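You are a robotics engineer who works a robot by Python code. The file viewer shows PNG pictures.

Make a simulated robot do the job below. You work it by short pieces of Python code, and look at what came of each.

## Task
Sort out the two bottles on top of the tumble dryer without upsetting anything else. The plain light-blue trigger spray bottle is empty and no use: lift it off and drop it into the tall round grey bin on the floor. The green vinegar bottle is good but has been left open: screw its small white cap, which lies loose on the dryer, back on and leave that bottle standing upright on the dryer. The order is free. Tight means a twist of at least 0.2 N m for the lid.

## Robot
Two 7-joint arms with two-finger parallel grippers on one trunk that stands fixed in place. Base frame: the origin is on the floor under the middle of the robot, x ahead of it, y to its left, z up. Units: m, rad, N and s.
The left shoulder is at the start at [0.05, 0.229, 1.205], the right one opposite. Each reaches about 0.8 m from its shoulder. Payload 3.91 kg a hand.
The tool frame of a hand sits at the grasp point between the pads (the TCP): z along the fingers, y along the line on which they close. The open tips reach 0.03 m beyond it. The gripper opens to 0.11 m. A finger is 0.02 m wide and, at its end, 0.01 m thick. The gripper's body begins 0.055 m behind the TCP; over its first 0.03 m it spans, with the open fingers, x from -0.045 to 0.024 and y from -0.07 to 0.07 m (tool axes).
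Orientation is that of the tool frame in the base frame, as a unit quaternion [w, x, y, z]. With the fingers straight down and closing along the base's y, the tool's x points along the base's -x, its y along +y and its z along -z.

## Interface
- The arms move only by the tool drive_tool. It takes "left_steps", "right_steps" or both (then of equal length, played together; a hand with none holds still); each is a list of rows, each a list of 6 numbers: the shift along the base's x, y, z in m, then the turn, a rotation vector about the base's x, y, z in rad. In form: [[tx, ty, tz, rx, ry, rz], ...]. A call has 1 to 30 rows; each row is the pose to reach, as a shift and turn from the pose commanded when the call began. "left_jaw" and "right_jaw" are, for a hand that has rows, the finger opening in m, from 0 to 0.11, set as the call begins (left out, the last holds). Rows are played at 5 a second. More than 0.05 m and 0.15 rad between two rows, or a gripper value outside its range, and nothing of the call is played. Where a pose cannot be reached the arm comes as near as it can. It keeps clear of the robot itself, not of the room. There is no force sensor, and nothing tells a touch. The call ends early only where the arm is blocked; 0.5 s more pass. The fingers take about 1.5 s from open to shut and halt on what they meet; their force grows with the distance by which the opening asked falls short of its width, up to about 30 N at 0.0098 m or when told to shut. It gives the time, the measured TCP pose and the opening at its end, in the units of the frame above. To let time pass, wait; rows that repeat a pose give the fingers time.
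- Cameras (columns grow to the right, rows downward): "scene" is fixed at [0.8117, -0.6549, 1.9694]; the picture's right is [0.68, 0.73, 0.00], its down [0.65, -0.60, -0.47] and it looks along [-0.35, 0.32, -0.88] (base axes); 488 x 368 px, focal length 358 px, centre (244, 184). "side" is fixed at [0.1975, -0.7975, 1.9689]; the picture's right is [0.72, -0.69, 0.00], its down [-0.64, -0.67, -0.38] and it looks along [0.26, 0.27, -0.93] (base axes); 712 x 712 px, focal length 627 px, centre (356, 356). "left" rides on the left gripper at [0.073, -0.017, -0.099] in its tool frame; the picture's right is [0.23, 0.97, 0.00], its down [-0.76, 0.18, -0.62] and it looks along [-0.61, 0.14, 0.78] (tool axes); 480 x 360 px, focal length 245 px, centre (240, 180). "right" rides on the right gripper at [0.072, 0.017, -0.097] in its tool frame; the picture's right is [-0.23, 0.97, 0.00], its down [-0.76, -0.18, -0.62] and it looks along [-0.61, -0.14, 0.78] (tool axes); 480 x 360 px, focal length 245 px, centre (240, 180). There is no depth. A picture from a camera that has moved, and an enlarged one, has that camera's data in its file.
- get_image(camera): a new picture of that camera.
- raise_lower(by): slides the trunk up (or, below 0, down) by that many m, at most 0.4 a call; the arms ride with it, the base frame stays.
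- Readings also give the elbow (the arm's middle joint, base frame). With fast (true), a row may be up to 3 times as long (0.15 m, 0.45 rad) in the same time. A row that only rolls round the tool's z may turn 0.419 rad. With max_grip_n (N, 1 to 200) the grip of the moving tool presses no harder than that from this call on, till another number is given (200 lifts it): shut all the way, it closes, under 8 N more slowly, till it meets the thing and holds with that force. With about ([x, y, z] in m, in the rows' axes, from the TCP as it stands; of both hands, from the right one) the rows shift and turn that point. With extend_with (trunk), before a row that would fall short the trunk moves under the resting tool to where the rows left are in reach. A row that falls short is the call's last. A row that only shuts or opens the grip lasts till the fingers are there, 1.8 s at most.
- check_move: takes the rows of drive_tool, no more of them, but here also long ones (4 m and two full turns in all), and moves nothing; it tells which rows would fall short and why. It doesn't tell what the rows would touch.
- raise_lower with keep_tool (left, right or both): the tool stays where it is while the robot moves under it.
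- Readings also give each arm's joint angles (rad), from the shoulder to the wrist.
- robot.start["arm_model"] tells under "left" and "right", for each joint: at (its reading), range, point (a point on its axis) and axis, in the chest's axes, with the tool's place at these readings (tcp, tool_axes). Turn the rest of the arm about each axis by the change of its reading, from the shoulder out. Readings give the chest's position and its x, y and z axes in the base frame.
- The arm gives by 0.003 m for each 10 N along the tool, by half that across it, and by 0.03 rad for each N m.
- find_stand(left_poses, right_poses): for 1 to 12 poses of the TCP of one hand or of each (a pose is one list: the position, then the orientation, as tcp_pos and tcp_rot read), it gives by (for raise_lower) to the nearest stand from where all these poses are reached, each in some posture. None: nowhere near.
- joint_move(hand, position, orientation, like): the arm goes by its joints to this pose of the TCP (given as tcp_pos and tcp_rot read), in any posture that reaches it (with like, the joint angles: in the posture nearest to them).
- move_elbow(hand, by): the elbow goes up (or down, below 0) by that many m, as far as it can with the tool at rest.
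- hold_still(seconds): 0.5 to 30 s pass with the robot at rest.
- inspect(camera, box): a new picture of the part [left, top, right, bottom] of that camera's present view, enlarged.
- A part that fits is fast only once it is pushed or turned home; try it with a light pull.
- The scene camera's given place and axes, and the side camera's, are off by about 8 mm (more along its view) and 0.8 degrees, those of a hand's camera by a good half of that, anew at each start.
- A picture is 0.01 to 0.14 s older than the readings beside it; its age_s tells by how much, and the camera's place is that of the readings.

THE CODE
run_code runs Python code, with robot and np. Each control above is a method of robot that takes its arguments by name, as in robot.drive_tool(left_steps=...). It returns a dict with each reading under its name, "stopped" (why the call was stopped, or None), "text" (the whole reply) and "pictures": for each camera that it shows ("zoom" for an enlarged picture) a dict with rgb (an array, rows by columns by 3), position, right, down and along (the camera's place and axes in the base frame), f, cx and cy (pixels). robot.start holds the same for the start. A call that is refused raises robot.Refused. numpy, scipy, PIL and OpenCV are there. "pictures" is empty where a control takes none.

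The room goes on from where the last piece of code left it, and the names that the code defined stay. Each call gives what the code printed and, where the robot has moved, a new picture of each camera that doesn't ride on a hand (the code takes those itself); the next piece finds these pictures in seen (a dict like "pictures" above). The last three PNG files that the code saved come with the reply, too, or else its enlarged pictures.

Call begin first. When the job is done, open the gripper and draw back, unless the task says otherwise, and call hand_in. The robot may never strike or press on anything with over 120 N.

Request:
begin()

```text
The code runs in /workdir/runs/start0.
time: 0.0
left_tcp_pos: [0.4003, 0.3184, 1.1775]
left_tcp_rot: [0.0, 0.0, 1.0, 0.001]
left_grip_width: 0.1101
left_joint angles: [1.745, 1.124, -1.251, 1.868, -1.342, 2.0, -2.334]
left_elbow: [0.2009, 0.5006, 1.2361]
right_tcp_pos: [0.351, -0.3695, 1.2399]
right_tcp_rot: [0.0, 0.001, 1.0, 0.0]
right_grip_width: 0.1099
right_joint angles: [-0.112, 2.084, 0.515, 1.843, -0.967, 1.756, -2.646]
right_elbow: [0.0841, -0.4932, 1.3633]
trunk travel left (down, up): [-0.425, 0.078]
chest position: [-0.0006, 0.0007, 1.2047]
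chest axes: [[1.0, 0.0, 0.0], [0.0, 1.0, 0.0], [0.0, 0.0, 1.0]]
at 0 s; pictures: scene, side
```

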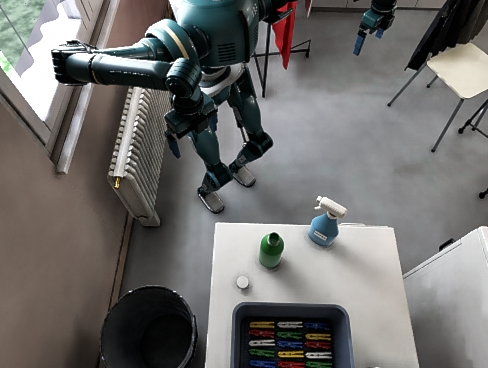

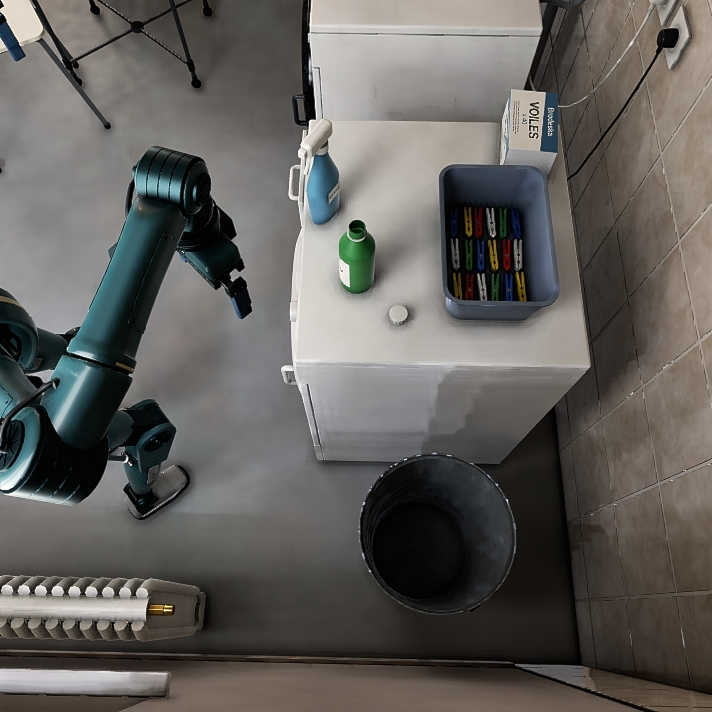

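```python
print(robot.start.keys())
print(robot.start["arm_model"])
from PIL import Image
for c in ['scene','side']:
    p=robot.start['pictures'][c]
    print(c,{k:v for k,v in p.items() if k!='rgb'})
r1=robot.inspect(camera='side',box=[280,100,460,340])
r2=robot.inspect(camera='scene',box=[200,180,380,320])
print(r1['text'])
print({k:v for k,v in r1['pictures']['zoom'].items() if k!='rgb'}, r1['pictures']['zoom']['rgb'].shape)
```

```text
dict_keys(['stopped', 'text', 'time', 'left_tcp_pos', 'left_tcp_rot', 'left_grip_width', 'left_joint angles', 'left_elbow', 'right_tcp_pos', 'right_tcp_rot', 'right_grip_width', 'right_joint angles', 'right_elbow', 'trunk travel left (down, up)', 'chest position', 'chest axes', 'pictures', 'arm_model'])
{'left': {'at': [1.74585, 1.12417, -1.25105, 1.86837, -1.34233, 2.00015, -2.33438], 'range': [[-1.15192, 2.96706], [-0.40143, 2.56563], [-2.56563, 2.56563], [0.03491, 2.51327], [-2.86234, 2.86234], [-2.00713, 2.00713], [-3.00197, 3.00197]], 'point': [[0.05, 0.1646, 0.0], [0.05, 0.229, 0.0], [0.0896, 0.3129, 0.007], [0.1976, 0.5004, 0.0325], [0.2707, 0.4522, 0.0766], [0.3991, 0.3183, 0.1615], [0.3991, 0.3183, 0.1065]], 'axis': [[0.0, -1.0, 0.0], [-0.1741, 0.0, 0.9847], [-0.4253, -0.9019, -0.0752], [0.4445, -0.1358, -0.8854], [-0.6291, 0.6564, -0.4164], [0.7218, 0.6921, 0.0005], [-0.0004, -0.0002, 1.0]], 'slides': [False, False, False, False, False, False, False], 'tcp': [0.3992, 0.3184, -0.0285], 'tool_axes': [[-1.0, -0.0008, -0.0004], [-0.0008, 1.0, 0.0002], [0.0004, 0.0002, -1.0]]}, 'right': {'at': [-0.11222, 2.08427, 0.51417, 1.84324, -0.96621, 1.7565, -2.64609], 'range': [[-1.15192, 2.96706], [-0.40143, 2.56563], [-2.56563, 2.56563], [0.03491, 2.51327], [-2.86234, 2.86234], [-2.00713, 2.00713], [-3.00197, 3.00197]], 'point': [[0.05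, -0.1646, 0.0], [0.05, -0.229, 0.0], [0.0551, -0.31, 0.0454], [0.0853, -0.4942, 0.1579], [0.1743, -0.4648, 0.1868], [0.3507, -0.3696, 0.2244], [0.3507, -0.3695, 0.1694]], 'axis': [[0.0, -1.0, 0.0], [-0.9937, 0.0, 0.1121], [0.055, -0.8711, 0.4881], [-0.4038, 0.4276, 0.8088], [0.8647, 0.467, 0.1847], [-0.4753, 0.8798, 0.0004], [0.0, 0.0004, -1.0]], 'slides': [False, False, False, False, False, False, False], 'tcp': [0.3507, -0.3695, 0.0344], 'tool_axes': [[-1.0, 0.0003, 0.0], [0.0003, 1.0, 0.0004], [0.0, 0.0004, -1.0]]}}
scene {'position': array([ 0.8117, -0.6549,  1.9694]), 'right': array([0.6812, 0.7321, 0.    ]), 'down': array([ 0.6454, -0.6006, -0.472 ]), 'along': array([-0.3455,  0.3215, -0.8816]), 'f': 358.3, 'cx': 244.0, 'cy': 184.0, 'age_s': 0.037}
side {'position': array([ 0.1975, -0.7975,  1.9689]), 'right': array([ 0.7202, -0.6937,  0.    ]), 'down': array([-0.642 , -0.6665, -0.3789]), 'along': array([ 0.2629,  0.2729, -0.9254]), 'f': 626.7, 'cx': 356.0, 'cy': 356.0, 'age_s': 0.03}
2.97 times; it has an f, cx and cy of its own
{'position': array([ 0.1975, -0.7975,  1.9689]), 'right': array([ 0.7202, -0.6937,  0.    ]), 'down': array([-0.642 , -0.6665, -0.3789]), 'along': array([ 0.2629,  0.2729, -0.9254]), 'f': 1859.1, 'cx': 314.5, 'cy': 759.5, 'age_s': 0.03} (712, 712, 3)
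at 0 s; pictures: 002_zoom.png, 003_zoom.png
```

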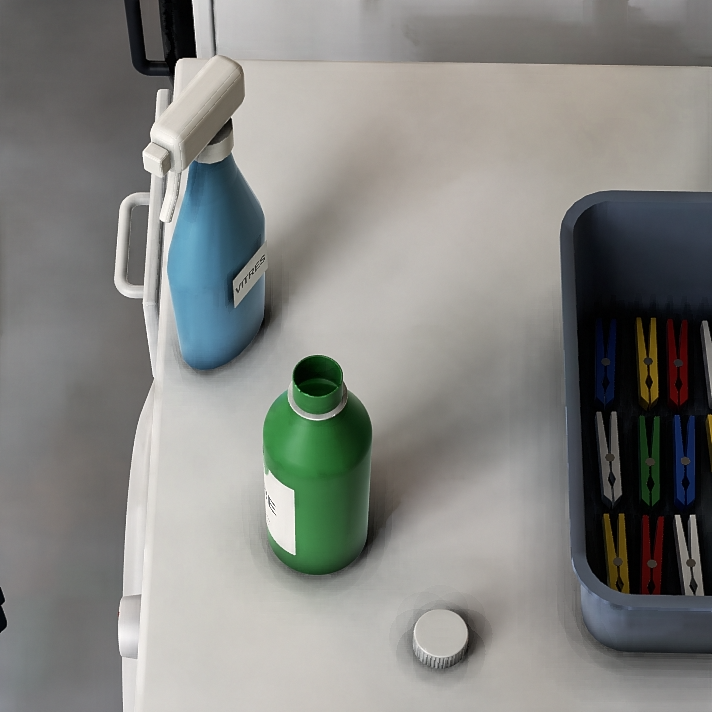

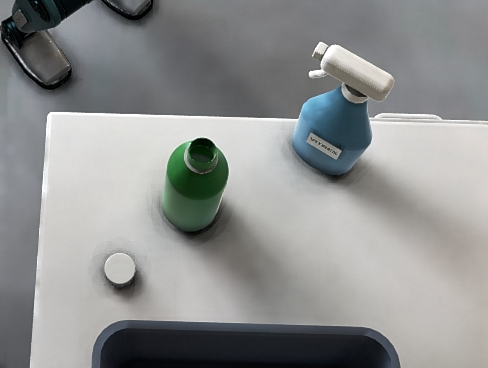

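```python
from scipy.spatial.transform import Rotation as R
import cv2
def ray(p,u,v):
    d=np.array(p['along'])+np.array(p['right'])*(u-p['cx'])/p['f']+np.array(p['down'])*(v-p['cy'])/p['f']
    return np.array(p['position']),d/np.linalg.norm(d)
def tri(*obs):
    A=np.zeros((3,3));b=np.zeros(3);rs=[ray(*o) for o in obs]
    for o,d in rs:
        M=np.eye(3)-np.outer(d,d);A+=M;b+=M@o
    x=np.linalg.solve(A,b)
    return x,[float(np.linalg.norm(np.cross(x-o,d))) for o,d in rs]
def onz(p,u,v,z):
    o,d=ray(p,u,v);return o+d*(z-o[2])/d[2]
def proj(p,x):
    d=np.array(x)-p['position'];z=d@p['along']
    return np.array([p['cx']+p['f']*(d@p['right'])/z,p['cy']+p['f']*(d@p['down'])/z])
np.set_printoptions(precision=4,suppress=True)
zs=r1['pictures']['zoom'];zc=r2['pictures']['zoom']
S0=robot.start['pictures']['side'];C0=robot.start['pictures']['scene']
print('cap top',tri((zs,440,632),(zc,120,267)))
print('green mouth',tri((zs,318,376),(zc,202,152)))
print('dryer corner near',tri((S0,293,364),(C0,215,223)))
print('dryer corner far',tri((S0,309,121),(C0,394,226)))
print('spray nozzle',tri((zs,153,160),(zc,319,51)))
print('spray back',tri((zs,228,68),(zc,385,85)))
print('bin center',tri((S0,437,533),(C0,148,337)))
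for c in ['left','right']:
    p=robot.get_image(camera=c)['pictures'][c]
    Image.fromarray(p['rgb']).save(f'{c}.png')
```

```text
cap top (array([ 0.6255, -0.4802,  0.89  ]), [0.008679365208497786, 0.0086793652084979])
green mouth (array([ 0.6256, -0.3658,  1.0562]), [0.008420175647268657, 0.00842017564726879])
dryer corner near (array([ 0.4163, -0.4111,  0.8631]), [0.010501499159786145, 0.01050149915978623])
dryer corner far (array([0.8289, 0.0051, 0.8684]), [0.004174600126859541, 0.00417460012685969])
spray nozzle (array([ 0.639 , -0.2131,  1.0982]), [0.00832968382697046, 0.00832968382697064])
spray back (array([ 0.7112, -0.1989,  1.1075]), [0.00735186828791619, 0.007351868287916231])
bin center (array([ 0.4567, -0.8208,  0.4651]), [0.01673329198036761, 0.016733291980367666])
at 0 s; pictures: left.png, right.png
```

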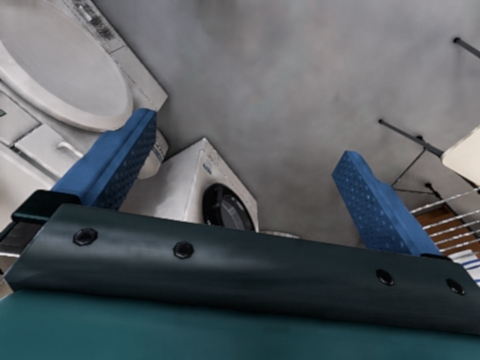

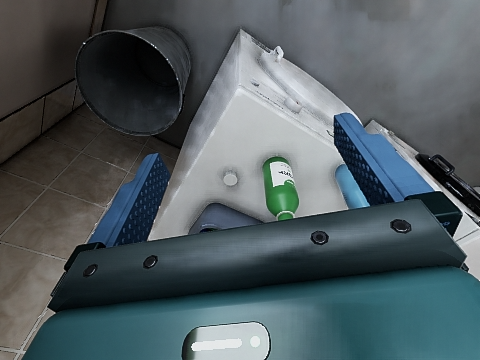

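```python
r3=robot.inspect(camera='side',box=[340,430,540,630])
r4=robot.inspect(camera='scene',box=[85,268,218,368])
zb=r3['pictures']['zoom'];zb2=r4['pictures']['zoom']
def q2R(q): return R.from_quat([q[1],q[2],q[3],q[0]])
def R2q(r):
    q=r.as_quat();return [float(q[3]),float(q[0]),float(q[1]),float(q[2])]
def tool(yaw,pitch,roll=0):
    # yaw: heading of the fingers (deg), pitch: deg below horizontal (90 = straight down); camera side up/back? roll about tool z
    y=np.radians(yaw);p=np.radians(pitch)
    z=np.array([np.cos(y)*np.cos(p),np.sin(y)*np.cos(p),-np.sin(p)])
    yy=np.array([-np.sin(y),np.cos(y),0.])
    x=np.cross(yy,z)
    return R.from_matrix(np.c_[x,yy,z])*R.from_rotvec([0,0,np.radians(roll)])
def pose(p,r): return [float(a) for a in p]+R2q(r)
print(tool(0,90).as_matrix(), tool(0,0).as_matrix())
for roll in (0,180):
  for bp in ([0.626,-0.366],[0.60,-0.325],[0.59,-0.31]):
    for pit in (0,15):
        r=robot.find_stand(left_poses=[pose(bp+[0.96],tool(-45,pit,roll))],right_poses=[pose(bp+[1.06],tool(0,90))])
        print(roll,bp,pit,r['text'])
```

```text
[[-1.  0.  0.]
 [ 0.  1.  0.]
 [-0.  0. -1.]] [[ 0.  0.  1.]
 [ 0.  1.  0.]
 [-1.  0.  0.]]
0 [0.626, -0.366] 0 by: None
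0 [0.626, -0.366] 15 by: None
0 [0.6, -0.325] 0 by: None
0 [0.6, -0.325] 15 by: None
0 [0.59, -0.31] 0 by: None
0 [0.59, -0.31] 15 by: None
180 [0.626, -0.366] 0 by: None
180 [0.626, -0.366] 15 by: None
180 [0.6, -0.325] 0 by: None
180 [0.6, -0.325] 15 by: None
180 [0.59, -0.31] 0 by: None
180 [0.59, -0.31] 15 by: None
at 0 s; pictures: scene, side, 006_zoom.png, 007_zoom.png
```

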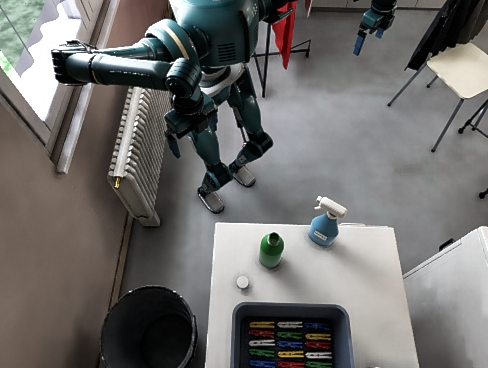

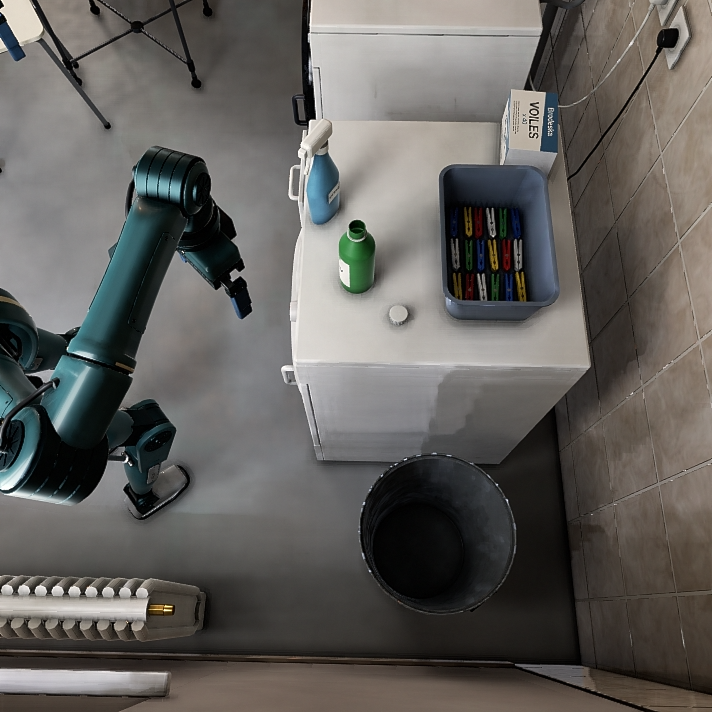

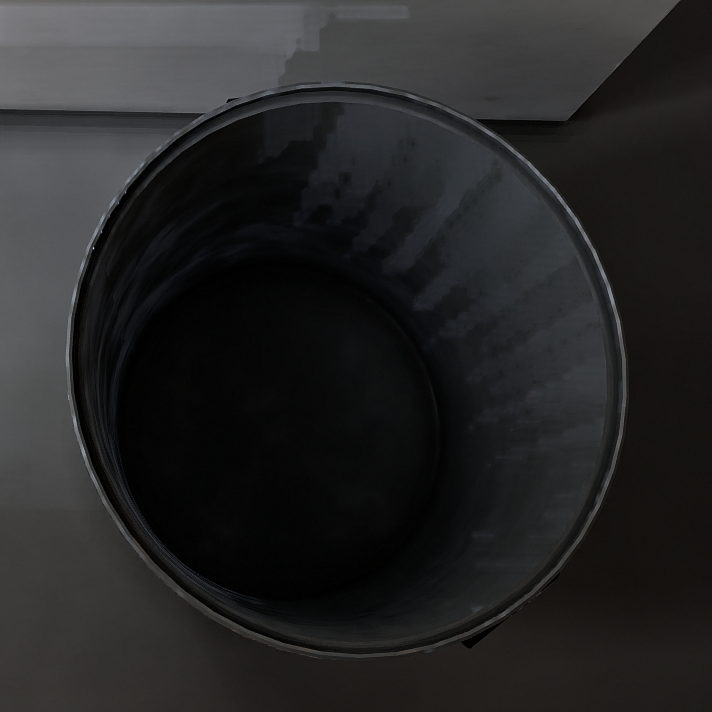

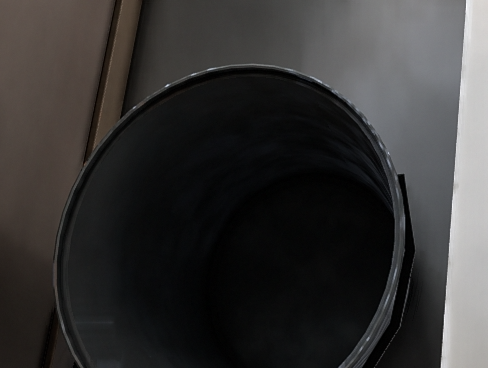

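```python
from scipy.optimize import least_squares
def fitc(P):
    P=np.array(P)[:,:2];A=np.c_[2*P,np.ones(len(P))];s=np.linalg.lstsq(A,(P**2).sum(1),rcond=None)[0]
    return s[:2],np.sqrt(s[2]+s[0]**2+s[1]**2)
for z in (0.35,0.4,0.45,0.5,0.55):
    print(z,fitc([onz(zb,u,v,z) for u,v in [(67,360),(330,82),(628,380),(350,658),(130,180),(560,190),(545,585),(150,575)]]),
      fitc([onz(zb2,u,v,z) for u,v in [(53,260),(245,64),(406,230),(365,365),(100,143),(360,115)]]))
print('bottom',fitc([onz(zb,u,v,0.01) for u,v in [(115,430),(280,265),(440,430),(280,597)]]))
for bp in ([0.626,-0.366],[0.59,-0.31],[0.56,-0.28],[0.5,-0.22],[0.45,-0.1]):
    print(bp,'right',robot.find_stand(right_poses=[pose(bp+[1.06],tool(0,90))])['text'])
    for yaw in (-30,-45,-60):
      print('   left',yaw,[robot.find_stand(left_poses=[pose(bp+[0.96],tool(yaw,pit,roll))])['text'] for pit in (0,15) for roll in (0,180)])
```

```text
0.35 (array([ 0.4764, -0.8017]), np.float64(0.1973401528435471)) (array([ 0.426 , -0.8464]), np.float64(0.20135719223986198))
0.4 (array([ 0.4678, -0.8016]), np.float64(0.19124526888395912)) (array([ 0.4379, -0.8405]), np.float64(0.1951401614803273))
0.45 (array([ 0.4592, -0.8014]), np.float64(0.1851503849243673)) (array([ 0.4498, -0.8346]), np.float64(0.18892313072078698))
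0.5 (array([ 0.4506, -0.8013]), np.float64(0.17905550096478173)) (array([ 0.4617, -0.8287]), np.float64(0.18270609996125403))
0.55 (array([ 0.442 , -0.8012]), np.float64(0.17296061700519091)) (array([ 0.4736, -0.8228]), np.float64(0.17648906920171636))
bottom (array([ 0.4521, -0.8007]), np.float64(0.13545958733960922))
[0.626, -0.366] right by: None
   left -30 ['by: None', 'by: None', 'by: None', 'by: None']
   left -45 ['by: None', 'by: None', 'by: None', 'by: None']
   left -60 ['by: None', 'by: None', 'by: None', 'by: None']
[0.59, -0.31] right by: 0.0
   left -30 ['by: None', 'by: None', 'by: None', 'by: None']
   left -45 ['by: -0.2', 'by: -0.2', 'by: -0.2', 'by: -0.2']
   left -60 ['by: None', 'by: None', 'by: None', 'by: None']
[0.56, -0.28] right by: 0.0
   left -30 ['by: -0.2', 'by: -0.2', 'by: -0.2', 'by: -0.2']
   left -45 ['by: -0.2', 'by: -0.2', 'by: -0.2', 'by: -0.2']
   left -60 ['by: -0.2', 'by: -0.2', 'by: -0.2', 'by: -0.2']
[0.5, -0.22] right by: 0.0
   left -30 ['by: -0.1', 'by: -0.1', 'by: -0.1', 'by: -0.1']
   left -45 ['by: -0.1', 'by: -0.1', 'by: 0.0', 'by: 0.0']
   left -60 ['by: -0.1', 'by: -0.1', 'by: -0.1', 'by: -0.1']
[0.45, -0.1] right by: 0.0
   left -30 ['by: 0.0', 'by: 0.0', 'by: 0.0', 'by: 0.0']
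   left -45 ['by: 0.0', 'by: 0.0', 'by: 0.0', 'by: 0.0']
   left -60 ['by: 0.0', 'by: 0.0', 'by: 0.0', 'by: 0.0']
at 0 s; pictures: scene, side
```

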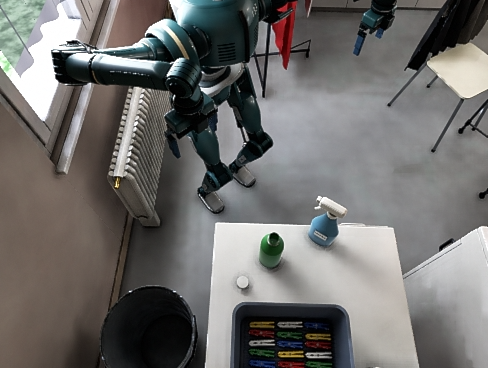

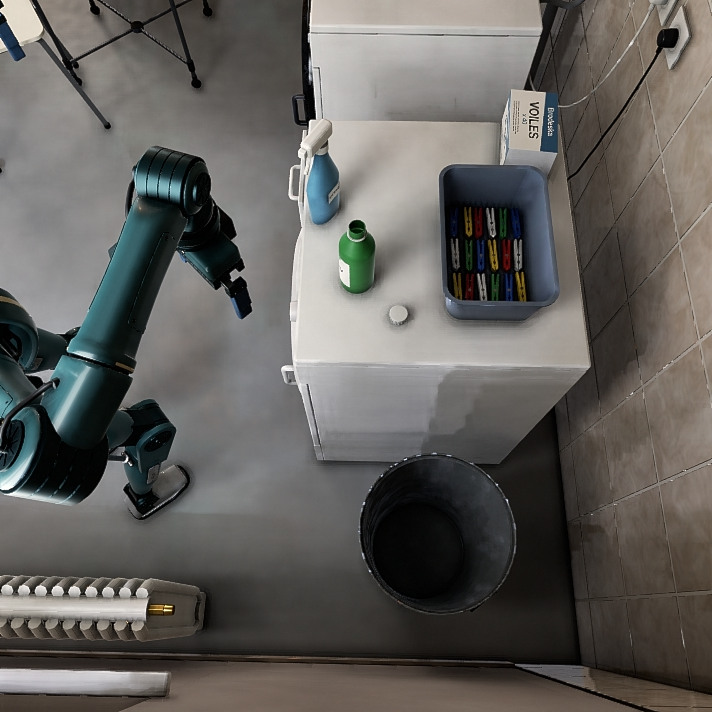

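```python
print('valve',tri((S0,170,610),(C0,117,186)))
print('wall base',onz(S0,200,657,0),onz(S0,510,662,0),onz(C0,130,230,0))
print('sill end',tri((S0,168,683),(C0,63,171)))
cmd={}
def sync(r,hands=('left','right')):
    for h in hands: cmd[h]=(np.array(r[h+'_tcp_pos']),q2R(r[h+'_tcp_rot']))
sync(robot.start)
last=robot.start
def show(r,hands=('left','right')):
    for h in hands:
        p=np.array(r[h+'_tcp_pos']);q=q2R(r[h+'_tcp_rot'])
        print(h,'pos',p,'perr',p-cmd[h][0],'rerr',(q*cmd[h][1].inv()).as_rotvec(),'w',r[h+'_grip_width'],'q',r[h+'_joint angles'],'elb',r[h+'_elbow'])
    print('t',r['time'],'chest',r['chest position'],'stopped',r['stopped'])
def mkrows(h,p,r,dp=0.03,dr=0.1,n=None,ease=True):
    p0,r0=cmd[h];p=p0 if p is None else np.array(p,float);r=r0 if r is None else r
    d=p-p0;w=(r*r0.inv()).as_rotvec()
    if n is None: n=max(1,int(np.ceil(max(np.linalg.norm(d)/dp,np.linalg.norm(w)/dr)*(1.5 if ease else 1))))
    s=np.arange(1,n+1)/n
    if ease: s=s*s*(3-2*s)
    return [list(map(float,np.r_[d*t,w*t])) for t in s],p,r
def go(h,p=None,r=None,jaw=None,dp=0.03,dr=0.1,n=None,ease=True,verbose=True,**kw):
    global last
    rows,p,r=mkrows(h,p,r,dp,dr,n,ease)
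    p0,r0=cmd[h];base=np.zeros(6)
    for i in range(0,len(rows),30):
        ch=[list(map(float,np.array(a)-base)) for a in rows[i:i+30]]
        a={h+'_steps':ch};a.update(kw)
        if jaw is not None and i==0:a[h+'_jaw']=jaw
        last=robot.drive_tool(**a)
        base=np.array(rows[i:i+30][-1])
        cmd[h]=(p0+base[:3],R.from_rotvec(base[3:])*r0)
        if last['stopped']:
            print('STOPPED',last['text']);show(last,(h,));sync(last,(h,));raise RuntimeError('stopped')
    if verbose: show(last,(h,))
    return last
def chk(h,*prs):
    p0,r0=cmd[h];rows=[list(map(float,np.r_[np.array(p)-p0,(r*r0.inv()).as_rotvec()])) for p,r in prs]
    print(robot.check_move(**{h+'_steps':rows})['text'])
def snap(c,name=None,scale=2):
    p=robot.get_image(camera=c)['pictures'][c]
    im=Image.fromarray(p['rgb']);im=im.resize((im.width*scale,im.height*scale),Image.LANCZOS);im.save((name or c)+'.png')
    return p
chk('right',([0.50,-0.33,1.25],tool(0,90)))
go('right',[0.50,-0.33,1.25],tool(0,90))
A1=snap('right')
print(last['text'])
```

```text
valve (array([-0.054 , -0.557 ,  0.6645]), [0.01192155263016193, 0.01192155263016185])
wall base [-0.2021 -0.5744  0.    ] [ 0.4216 -1.1929  0.    ] [-0.1903 -0.6309  0.    ]
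sill end (array([-0.0742, -0.6793,  0.8996]), [0.008902352179046872, 0.00890235217904727])
every row is in reach
right pos [ 0.4986 -0.3297  1.2487] perr [-0.0014  0.0003 -0.0013] rerr [ 0.     0.    -0.002] w 0.1099 q [-0.67, 2.45, 0.812, 1.26, -0.927, 1.693, -2.794] elb [0.2133, -0.4151, 1.3918]
t 2.2 chest [-0.0006, 0.0007, 1.2044] stopped None
time: 2.2
left_tcp_pos: [0.4003, 0.3183, 1.1775]
left_tcp_rot: [0.0, 0.0, 1.0, 0.001]
left_grip_width: 0.1101
left_joint angles: [1.747, 1.124, -1.251, 1.868, -1.342, 2.0, -2.334]
left_elbow: [0.2009, 0.5006, 1.2361]
right_tcp_pos: [0.4986, -0.3297, 1.2487]
right_tcp_rot: [0.0, 0.001, 1.0, 0.0]
right_grip_width: 0.1099
right_joint angles: [-0.67, 2.45, 0.812, 1.26, -0.927, 1.693, -2.794]
right_elbow: [0.2133, -0.4151, 1.3918]
right joints allow a turn about the tool's z of: [5.76, -0.175]
trunk travel left (down, up): [-0.425, 0.078]
chest position: [-0.0006, 0.0007, 1.2044]
chest axes: [[1.0, 0.0, 0.0], [0.0, 1.0, 0.0], [0.0, 0.0, 1.0]]
at 2 s; pictures: scene, side, right.png
```

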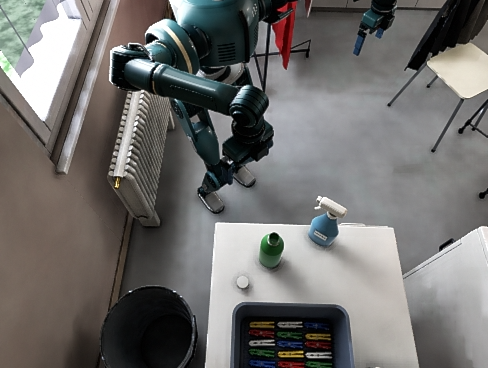

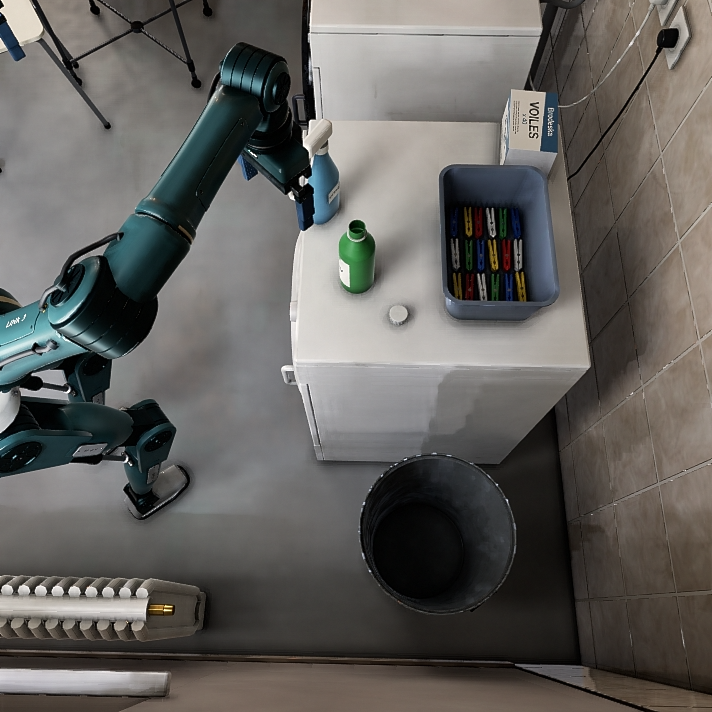

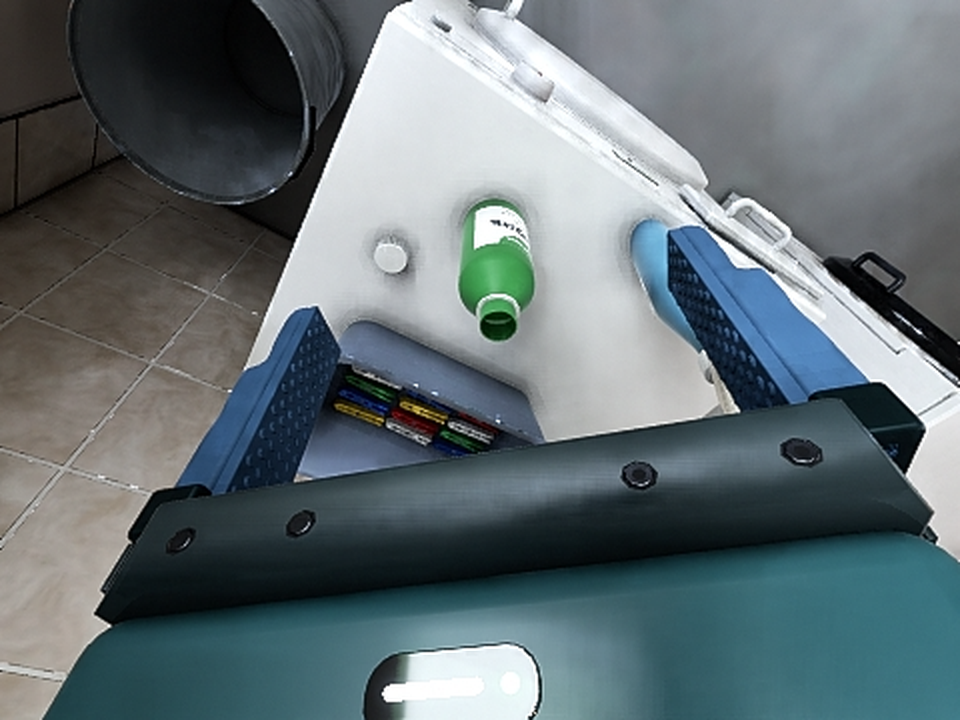

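```python
go('right',[0.57,-0.21,1.22],tool(0,90,10))
A2=snap('right','a2')
go('right',[0.52,-0.25,1.22],tool(0,70,90),dr=0.14)
A3=snap('right','a3')
go('right',[0.53,-0.22,1.17],tool(0,30,180),dr=0.14)
A4=snap('right','a4')
```

```text
right pos [ 0.5463 -0.2489  1.2287] perr [-0.0237 -0.0389  0.0087] rerr [ 0.002  -0.0002  0.0544] w 0.1099 q [-1.155, 2.56, 1.553, 1.105, -1.346, 1.911, -2.461] elb [0.2984, -0.3823, 1.3171]
t 4.1 chest [-0.0006, 0.0008, 1.2051] stopped None
right pos [ 0.4965 -0.288   1.2295] perr [-0.0235 -0.038   0.0095] rerr [-0.0205 -0.0036  0.051 ] w 0.1099 q [-0.702, 2.239, 1.047, 1.688, -1.272, 1.436, -0.942] elb [0.1899, -0.464, 1.356]
t 7.5 chest [0.0002, -0.0003, 1.2045] stopped None
right pos [ 0.5052 -0.2591  1.1795] perr [-0.0248 -0.0391  0.0095] rerr [-0.0532  0.0017  0.0201] w 0.1099 q [-0.829, 2.016, 0.988, 2.243, -2.293, 1.044, 1.307] elb [0.1673, -0.5015, 1.2999]
t 11.7 chest [0.001, 0.0006, 1.2064] stopped None
at 12 s; pictures: scene, side, a2.png, a3.png, a4.png
```

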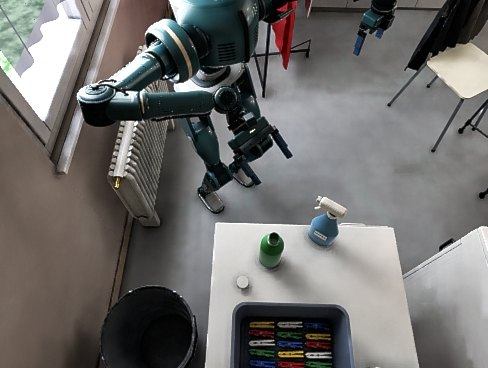

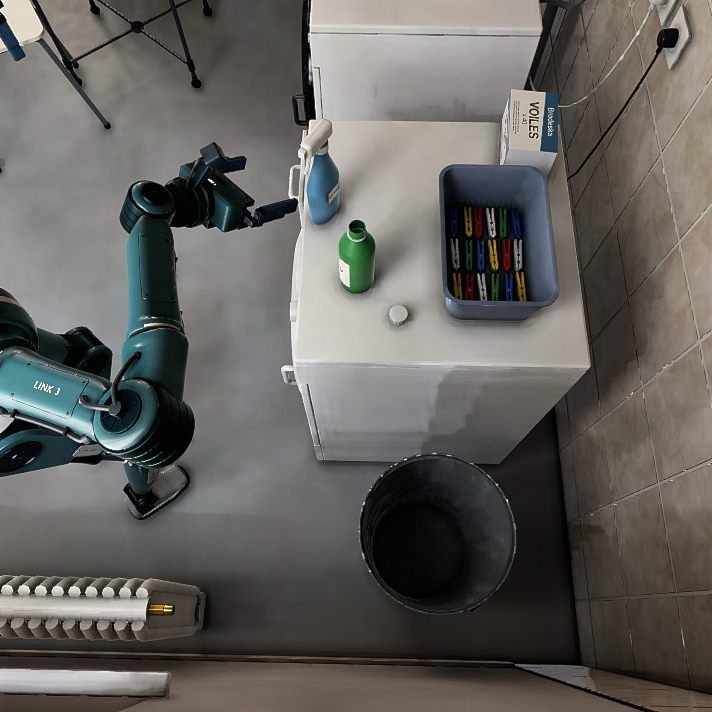

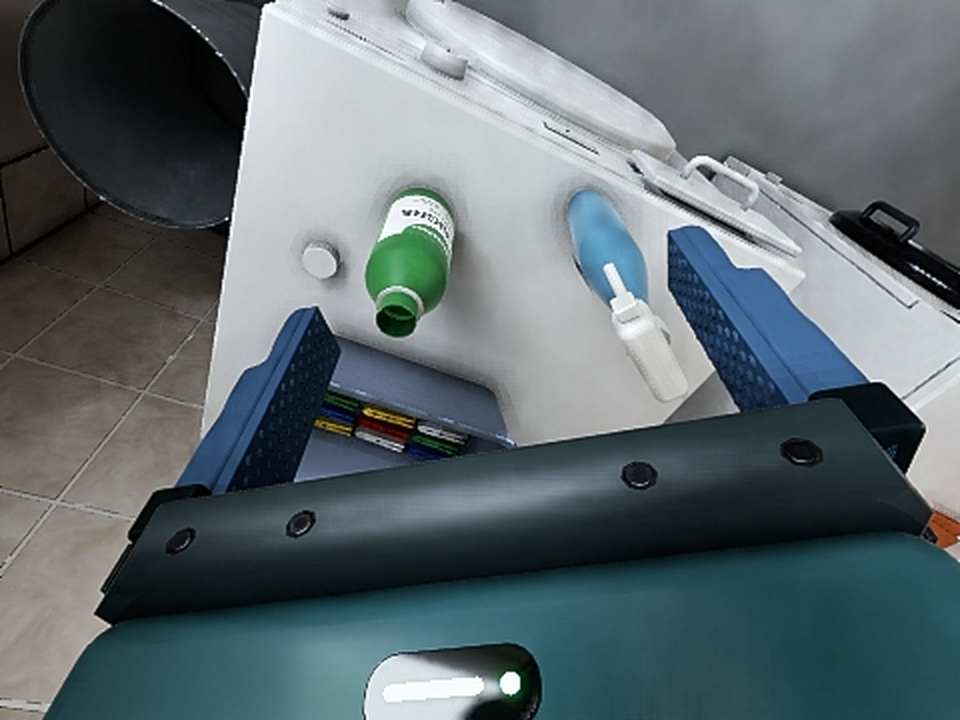

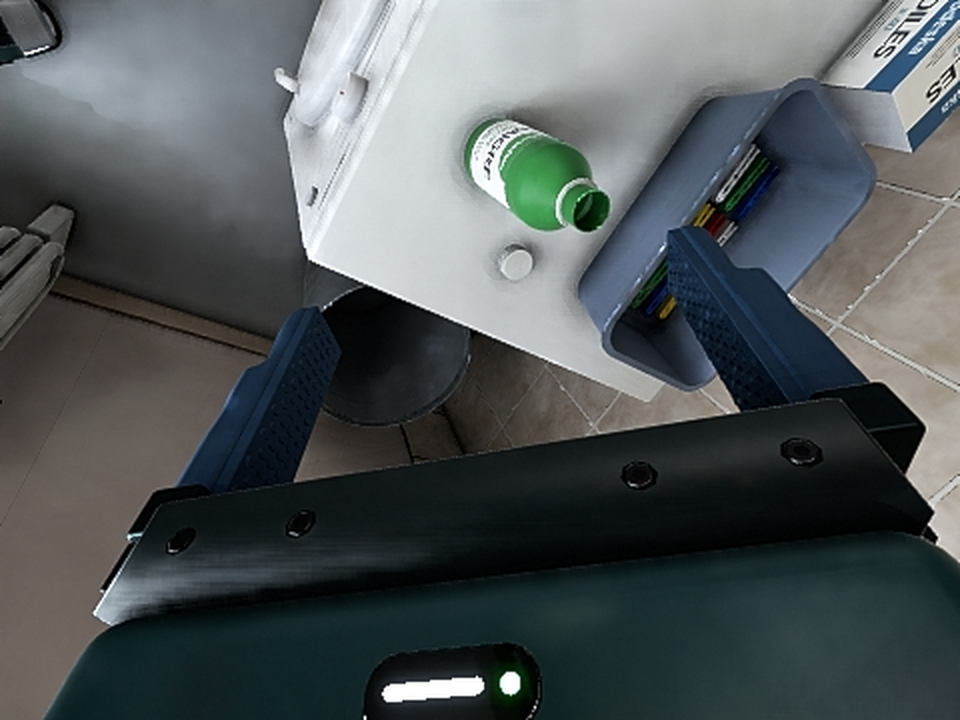

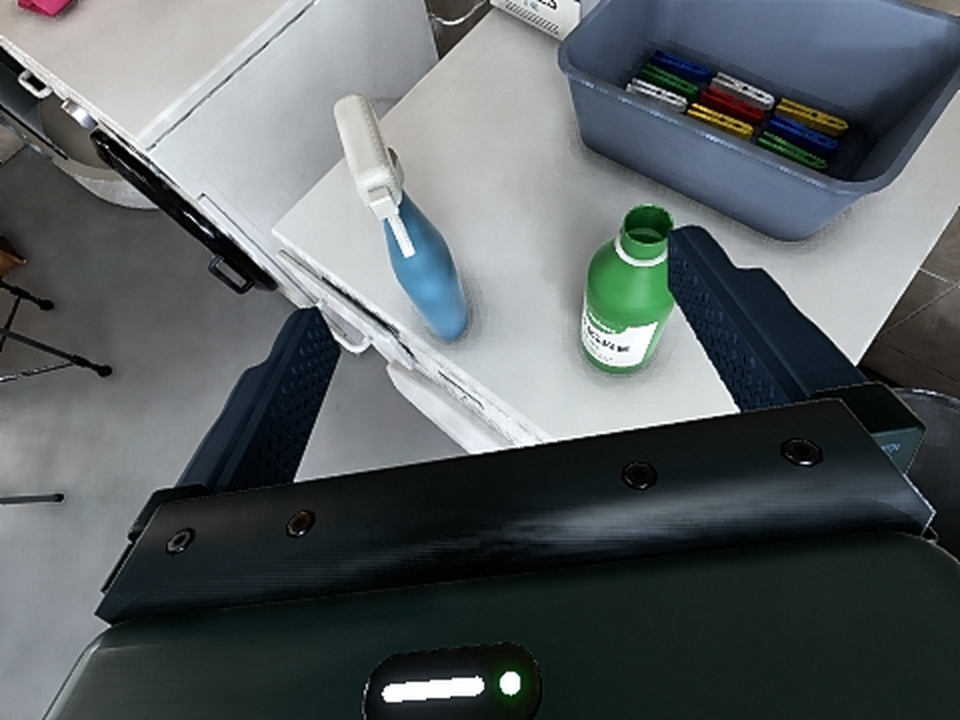

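```python
sync(last)
def go(h,p=None,r=None,jaw=None,dp=0.03,dr=0.1,n=None,ease=True,verbose=True,tol=0.006,rtol=0.03,**kw):
    global last
    rows,p,r=mkrows(h,p,r,dp,dr,n,ease)
    p0,r0=cmd[h];base=np.zeros(6)
    for i in range(0,len(rows),30):
        ch=[list(map(float,np.array(a)-base)) for a in rows[i:i+30]]
        a={h+'_steps':ch};a.update(kw)
        if jaw is not None and i==0:a[h+'_jaw']=jaw
        last=robot.drive_tool(**a)
        base=np.array(rows[i:i+30][-1])
        cmd[h]=(p0+base[:3],R.from_rotvec(base[3:])*r0)
        e=np.linalg.norm(np.array(last[h+'_tcp_pos'])-cmd[h][0]);er=(q2R(last[h+'_tcp_rot'])*cmd[h][1].inv()).magnitude()
        extra=[l for l in last['text'].split('\n') if not l.startswith(('time','left_','right_','trunk travel','chest','left joints','right joints'))]
        if extra: print('NOTE',extra)
        if last['stopped'] or e>tol or er>rtol:
            print('STOPPED/SHORT',last['text']);show(last,(h,));sync(last,(h,));raise RuntimeError('stopped')
    if verbose: show(last,(h,))
    return last
H=lambda u,v:((u+0.5)/2-0.5,(v+0.5)/2-0.5)
H=lambda u,v:(u/2,v/2)
print('mouth',tri((A1,*H(498,324)),(A2,*H(397,320)),(A3,*H(592,211)),(A4,*H(649,224))))
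print('cap',tri((A1,*H(391,259)),(A2,*H(320,262)),(A3,*H(517,264))))
print('corner',tri((A1,*H(386,13)),(A2,*H(262,8)),(A3,*H(309,259))))
print('corner far',tri((A2,*H(806,274)),(A4,*H(273,232))))
print('nozzle',tri((A2,*H(623,301)),(A4,*H(385,209))))
print('trigger tip',tri((A2,*H(609,265)),(A4,*H(409,254))))
print('head back',tri((A2,*H(674,396)),(A4,*H(349,100))))
z=robot.inspect(camera='right',box=[140,30,260,180])['pictures']['zoom']
```

```text
mouth (array([ 0.6326, -0.3488,  1.0417]), [0.0012218463277714336, 0.006320170949729506, 0.004971922539806022, 0.005235844494136648])
cap (array([ 0.6321, -0.4541,  0.8899]), [0.0009715355270145685, 0.005778209120934636, 0.004885914852526385])
corner (array([ 0.4377, -0.3937,  0.8624]), [0.0017813301208687833, 0.004868745064444088, 0.0041004630531713635])
corner far (array([0.9785, 0.1144, 0.673 ]), [0.000175559651825815, 0.00017555965182571533])
nozzle (array([ 0.6785, -0.1911,  1.0343]), [0.0017840481901942086, 0.0017840481901941854])
trigger tip (array([ 0.687 , -0.1887,  0.9678]), [0.0015864408083937204, 0.0015864408083937724])
head back (array([ 0.7728, -0.1693,  1.0437]), [0.0017429111673789874, 0.0017429111673788104])
at 12 s; pictures: 098_zoom.png
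```

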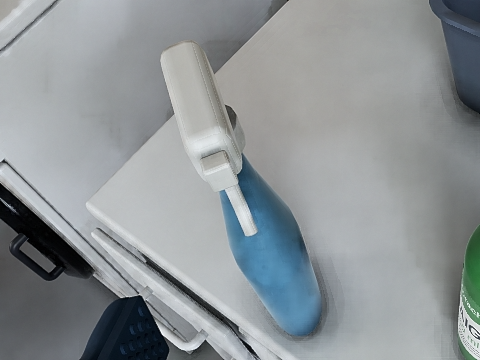

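```python
A4z=z
CAL={k:np.zeros(6) for k in ('right','left','scene','side')}
for p in (A1,A2,A3,A4,A4z): p['cam']='right'
for p in (zs,zb,S0): p['cam']='side'
for p in (zc,zb2,C0): p['cam']='scene'
def cor(p,cal=None):
    c=(cal or CAL)[p['cam']]
    M=np.c_[p['right'],p['down'],p['along']]
    U,_,Vt=np.linalg.svd(M);M=U@Vt
    M2=M@R.from_rotvec(c[3:]).as_matrix()
    q=dict(p);q['position']=np.array(p['position'])+M@c[:3];q['right'],q['down'],q['along']=M2.T
    return q
OBS={
'mouth':[(A1,*H(498,324)),(A2,*H(397,320)),(A3,*H(592,211)),(A4,*H(649,224)),(zs,318,376),(zc,202,152)],
'cap':[(A1,*H(391,259)),(A2,*H(320,262)),(A3,*H(517,264)),(zs,440,632),(zc,120,267)],
'corner':[(A1,*H(386,13)),(A2,*H(262,8)),(A3,*H(309,259)),(S0,293,364),(zc,48,113)],
'cornerfar':[(A2,*H(806,274)),(A4z,86,205),(zs,177,60),(C0,394,226)],
'cornerback':[(A3,*H(646,401)),(S0,590,367)],
'nozzle':[(A2,*H(623,301)),(A4z,222,182),(zs,151,164),(zc,315,54)],
'trig':[(A2,*H(609,265)),(A4z,250,232),(zs,166,218),(zc,311,75)],
'hback':[(A2,*H(674,396)),(A4z,180,48),(zs,228,64),(zc,388,86)],
}
def BA(OBS,fixed=[],verbose=True):
    names=list(OBS);cams=list(CAL)
    X0=np.concatenate([CAL[c] for c in cams]+[tri(*[(cor(o[0]),o[1],o[2]) for o in OBS[n]])[0] for n in names])
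    def res(x,det=False):
        cal={c:x[6*i:6*i+6] for i,c in enumerate(cams)};out=[];D={}
        for j,n in enumerate(names):
            X=x[24+3*j:27+3*j]
            for o in OBS[n]:
                p=cor(o[0],cal);e=proj(p,X)-o[1:3]
                dist=np.linalg.norm(X-p['position'])
                sig=np.hypot(0.6,p['f']*0.0005/dist)*(3 if n in('hback','nozzle','corner','cornerfar','cornerback') else 1)
                out+=list(e/sig);D.setdefault(n,[]).append(np.round(e*dist/p['f']*1000,1).tolist())
        for p,X,u,v,sig in fixed:
            e=proj(cor(p,cal),X)-[u,v];out+=list(e/sig);D.setdefault('fix',[]).append(np.round(e,1).tolist())
        for c in cams:
            k=0.55 if c in('left','right') else 1
            out+=list(cal[c]/(k*np.array([.005,.005,.008,.008,.008,.008])))
        return D if det else np.array(out)
    s=least_squares(res,X0,loss='soft_l1',x_scale=0.01)
    for i,c in enumerate(cams):CAL[c]=s.x[6*i:6*i+6]
    P={n:s.x[24+3*j:27+3*j] for j,n in enumerate(names)}
    if verbose:
        print(CAL);D=res(s.x,True)
        for n in D:print(n,P.get(n),D[n])
    return P
P=BA(OBS)
```

```text
{'right': array([-0.0023, -0.0005, -0.0105,  0.0018, -0.0063,  0.0011]), 'left': array([-0., -0., -0.,  0.,  0., -0.]), 'scene': array([ 0.0053, -0.0023, -0.0022, -0.0003,  0.0145,  0.0019]), 'side': array([ 0.0022,  0.0022,  0.0027, -0.0001,  0.0028, -0.0032])}
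mouth [ 0.6359 -0.3522  1.0346] [[0.2, 1.6], [-0.5, -0.1], [-0.4, -0.5], [-0.1, 0.1], [0.2, 0.1], [-0.0, -0.3]]
cap [ 0.6365 -0.4687  0.8633] [[-0.0, -1.0], [-0.4, -0.1], [0.8, -0.1], [-0.0, -0.1], [0.0, 0.1]]
corner [ 0.4272 -0.3995  0.8425] [[1.5, -0.6], [0.4, -3.5], [-0.3, 0.8], [5.2, -4.0], [-1.1, 0.8]]
cornerfar [0.8503 0.0273 0.8371] [[-2.5, 1.7], [-1.5, 0.9], [0.1, -0.4], [-5.4, 9.1]]
cornerback [ 0.8308 -0.7991  0.839 ] [[1.6, -0.2], [-0.3, 0.5]]
nozzle [ 0.6482 -0.1967  1.0743] [[0.2, -1.3], [-0.1, -0.7], [1.1, 1.4], [1.0, -2.8]]
trig [ 0.6539 -0.1957  1.0208] [[0.1, 0.5], [0.3, 0.0], [-0.6, 0.0], [0.2, 0.2]]
hback [ 0.7266 -0.1796  1.0873] [[-0.8, -1.1], [-0.5, 0.2], [0.7, -0.7], [-0.9, 0.1]]
at 12 s; pictures: none, as the robot has not moved
```

```python
def tcp(h,r=None):
    r=r or last
    return np.array(r[h+'_tcp_pos']),q2R(r[h+'_tcp_rot'])
def zoom(c,box):
    r=robot.inspect(camera=c,box=[float(b) for b in box]);p=r['pictures']['zoom'];p['cam']=c
    return p
F1=zoom('right',[130,135,210,195]);F2=zoom('right',[310,100,390,160])
tp,tr=tcp('right')
for sx in (1,-1):
  for sy,F in ((-1,F1),(1,F2)):
    X=tp+tr.apply([0.01*sx,0.055*sy,0.03]);print(sx,sy,proj(F,X),proj(cor(F),X))
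print(tr.inv().apply(F1['position']-tp),[tr.inv().apply(F1[k]) for k in('right','down','along')])
```

```text
1 -1 [90.3338 76.9765] [160.7867  98.723 ]
1 1 [156.9084  44.1108] [147.463   83.8191]
-1 -1 [176.6654 234.0307] [237.096  244.1609]
-1 1 [154.4498 239.481 ] [147.0223 262.8802]
[ 0.0709  0.0173 -0.0952] [array([-0.2267,  0.9739,  0.0023]), array([-0.7612, -0.1757, -0.6243]), array([-0.6075, -0.1432,  0.7813])]
at 12 s; pictures: 099_zoom.png, 100_zoom.png
```

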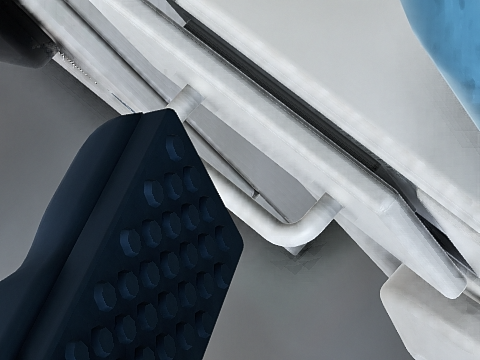

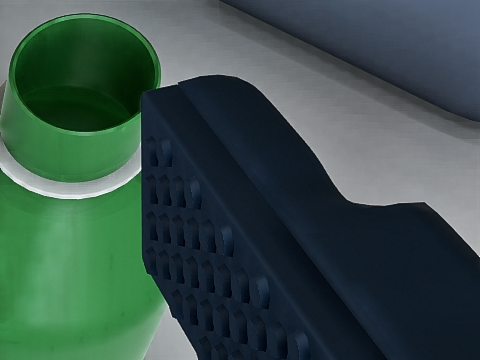

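```python
rr=robot.get_image(camera='right');print(rr.keys())
def toolcam(p,h):
    # the same picture with its camera given in the nominal tool frame
    q=dict(p);s=1 if h=='right' else -1
    q['position']=np.array([0.072,0.017,-0.097]) if h=='right' else np.array([0.073,-0.017,-0.099])
    return q
if 'right_tcp_pos' in rr:
    tp,tr=tcp('right',rr);print(tp,tr.inv().apply(rr['pictures']['right']['position']-tp))
s=robot.hold_still(seconds=0.5);tp,tr=tcp('right',s);last=s;show(s,('right',))
pp=robot.get_image(camera='right')['pictures']['right']
print(tr.inv().apply(pp['position']-tp),[tr.inv().apply(pp[k]) for k in('right','down','along')])
print('collar',tri((cor(zs),215,143),(cor(zc),354,93)))
print('head mid top',tri((cor(zs),197,105),(cor(zc),356,68),(cor(A4z),196,100),(cor(A2),*H(655,357))))
chk('right',([0.60,-0.208,1.19],tool(12,50,180)),([0.70,-0.186,1.075],tool(12,50,180)),([0.70,-0.186,1.2],tool(12,50,180)))
```

```text
dict_keys(['stopped', 'text', 'taken', 'pictures'])
right pos [ 0.5052 -0.2589  1.1793] perr [ 0.      0.0002 -0.0002] rerr [-0.001   0.      0.0017] w 0.1099 q [-0.829, 2.016, 0.988, 2.243, -2.292, 1.044, 1.306] elb [0.1681, -0.498, 1.2999]
t 12.2 chest [0.001, 0.0007, 1.2064] stopped None
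[ 0.071   0.0173 -0.0953] [array([-0.2276,  0.9738,  0.0019]), array([-0.7606, -0.1766, -0.6247]), array([-0.608 , -0.1436,  0.7808])]
collar (array([ 0.7032, -0.1894,  1.0443]), [0.0002472164927880457, 0.0002472164927880658])
head mid top (array([ 0.6919, -0.1871,  1.0848]), [0.001225054085889814, 0.0010790261540936463, 0.0006599380170137668, 0.0008465148691601611])
right hand would fall short: row 2, 3 (row 2: joint 1, 2 at its end (1 is at the shoulder); short by 0.052 m and 0.0 rad; another posture of the arm reaches the last pose; with extend_with the robot looks for a place from which the rows are in reach)
at 12 s; pictures: scene, side
```

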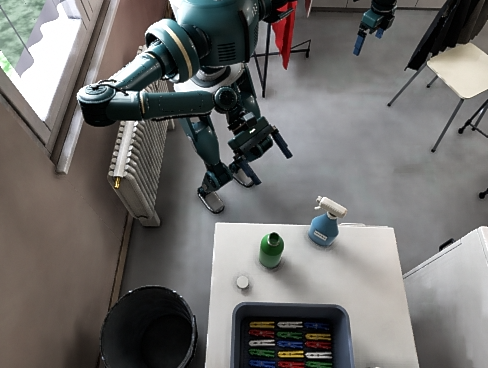

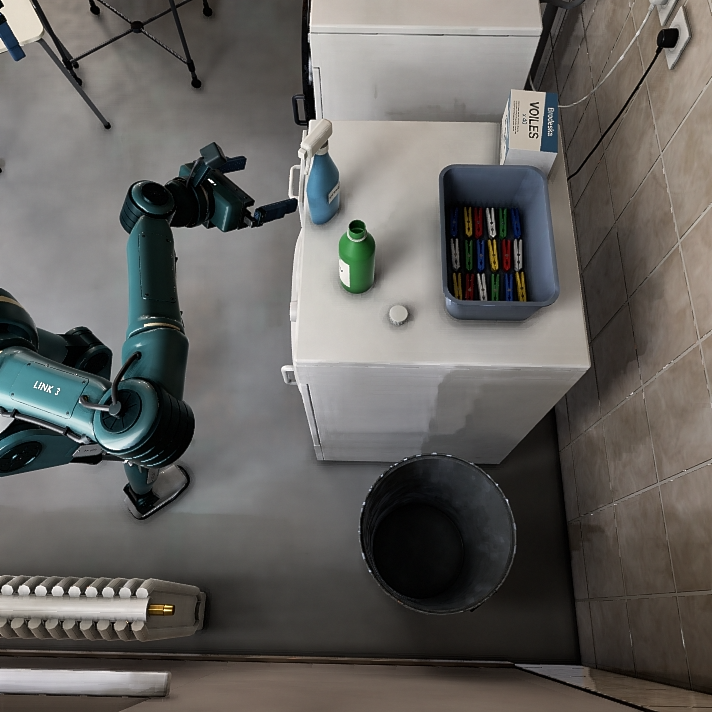

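```python
AM=robot.start['arm_model']
def fk(h,q,chest=np.array([0,0,1.205]),full=False):
    m=AM[h];Rm=np.eye(3);t=np.zeros(3);pts=[]
    for i in range(7):
        a=np.array(m['axis'][i]);a=a/np.linalg.norm(a);p=np.array(m['point'][i])
        pts.append(Rm@p+t+chest)
        Ri=R.from_rotvec(a*(q[i]-m['at'][i])).as_matrix()
        t=t+Rm@(p-Ri@p);Rm=Rm@Ri
    P_=Rm@np.array(m['tcp'])+t+chest;Q=R.from_matrix(Rm@np.array(m['tool_axes']).T)
    return (P_,Q,np.array(pts)) if full else (P_,Q)
print(fk('right',last['right_joint angles'],np.array(last['chest position']))[0],last['right_tcp_pos'])
def ik(h,p,r,q0,cz=1.205,w=0.003):
    rg=np.array(AM[h]['range']);mid=rg.mean(1);half=(rg[:,1]-rg[:,0])/2
    def f(q):
        a,b=fk(h,q,np.array([0,0,cz]))
        return np.r_[a-p,0.3*(b*r.inv()).as_rotvec(),w*((q-mid)/half)**5,w*0.1*(q-q0)]
    s=least_squares(f,np.clip(q0,rg[:,0]+.04,rg[:,1]-.04),bounds=(rg[:,0]+.03,rg[:,1]-.03))
    return s.x,float(np.linalg.norm(s.fun[:6])),fk(h,s.x,np.array([0,0,cz]),True)[2][3]
qa=np.array([2.31,1.126,-2.15,2.243,-2.292,1.044,1.306])
print(fk('right',qa)[0])
for p,r,cz in [([0.50,-0.26,1.2],tool(0,40,180),1.205),([0.60,-0.208,1.19],tool(12,50,180),1.205),([0.70,-0.186,1.075],tool(12,50,180),1.205),([0.70,-0.186,1.2],tool(12,50,180),1.205),
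   ([0.42,-0.4,1.2],tool(-30,50,180),1.205),([0.44,-0.79,1.1],tool(-55,45,180),1.205),([0.44,-0.79,0.6],tool(-55,45,180),0.82)]:
    qa,e,el=ik('right',np.array(p),r,qa,cz);print(p,qa,round(e,4),el)
```

```text
[ 0.5073 -0.2585  1.1792] [0.5052, -0.2589, 1.1793]
[ 0.5063 -0.2587  1.1779]
[0.5, -0.26, 1.2] [ 1.9749  1.1386 -1.613   2.1415 -2.0009  1.2931  1.0681] 0.0 [ 0.1864 -0.5021  1.2624]
[0.6, -0.208, 1.19] [ 1.858   0.8031 -1.5603  1.6185 -1.7743  1.2108  0.6629] 0.0 [ 0.2702 -0.4382  1.2702]
[0.7, -0.186, 1.075] [ 1.6071  0.5403 -1.5833  1.1674 -1.8689  0.9598  0.5181] 0.0 [ 0.326  -0.3713  1.2147]
[0.7, -0.186, 1.2] [ 1.8121  0.4793 -1.5343  1.041  -1.715   1.1542  0.3943] 0.0 [ 0.3259 -0.3542  1.2736]
[0.42, -0.4, 1.2] [ 2.1695  1.4113 -1.6887  2.1756 -1.8932  1.6815  1.1871] 0.0 [ 0.1082 -0.5319  1.2418]
[0.44, -0.79, 1.1] [ 1.6202  1.4716 -1.5187  1.037  -2.0541  0.9924  0.6366] 0.0 [ 0.1005 -0.5355  1.2085]
[0.44, -0.79, 0.6] [ 1.2375  1.4344 -1.4879  0.9921 -2.0304  0.7001  0.8181] 0.0 [ 0.109  -0.5334  0.8013]
at 12 s; pictures: none, as the robot has not moved
```

```python
go('right',[0.42,-0.38,1.25],tool(-15,40,180))
qn,e,el=ik('right',np.array([0.42,-0.38,1.25]),tool(-15,40,180),np.array([2.17,1.41,-1.69,2.17,-1.9,1.68,1.19]));print(qn,e,el)
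q0=np.array(last['right_joint angles'])
for s in np.linspace(0,1,6): 
    a,b,pts=fk('right',q0+(qn-q0)*s,full=True);print(a,pts[3])
```

```text
right pos [ 0.4212 -0.3797  1.2488] perr [ 0.0012  0.0003 -0.0012] rerr [ 0.0081 -0.0007  0.0023] w 0.1099 q [-0.468, 1.691, 1.079, 2.218, -1.834, 1.491, 0.969] elb [0.0832, -0.5325, 1.2476]
t 14.4 chest [-0.0009, -0.0004, 1.2024] stopped None
[ 2.1046  1.4632 -1.4698  2.2258 -1.875   1.5593  0.9555] 1.8186936530083402e-05 [ 0.0947 -0.5351  1.2337]
[ 0.4203 -0.3802  1.2524] [ 0.0831 -0.5347  1.2496]
[ 0.4095 -0.405   1.2492] [ 0.0652 -0.5373  1.2396]
[ 0.4059 -0.4135  1.2416] [ 0.0614 -0.5389  1.2243]
[ 0.4099 -0.4062  1.2369] [ 0.0707 -0.5388  1.2143]
[ 0.4166 -0.391   1.2397] [ 0.0853 -0.5374  1.2171]
[ 0.42 -0.38  1.25] [ 0.0947 -0.5351  1.2337]
at 14 s; pictures: scene, side
```

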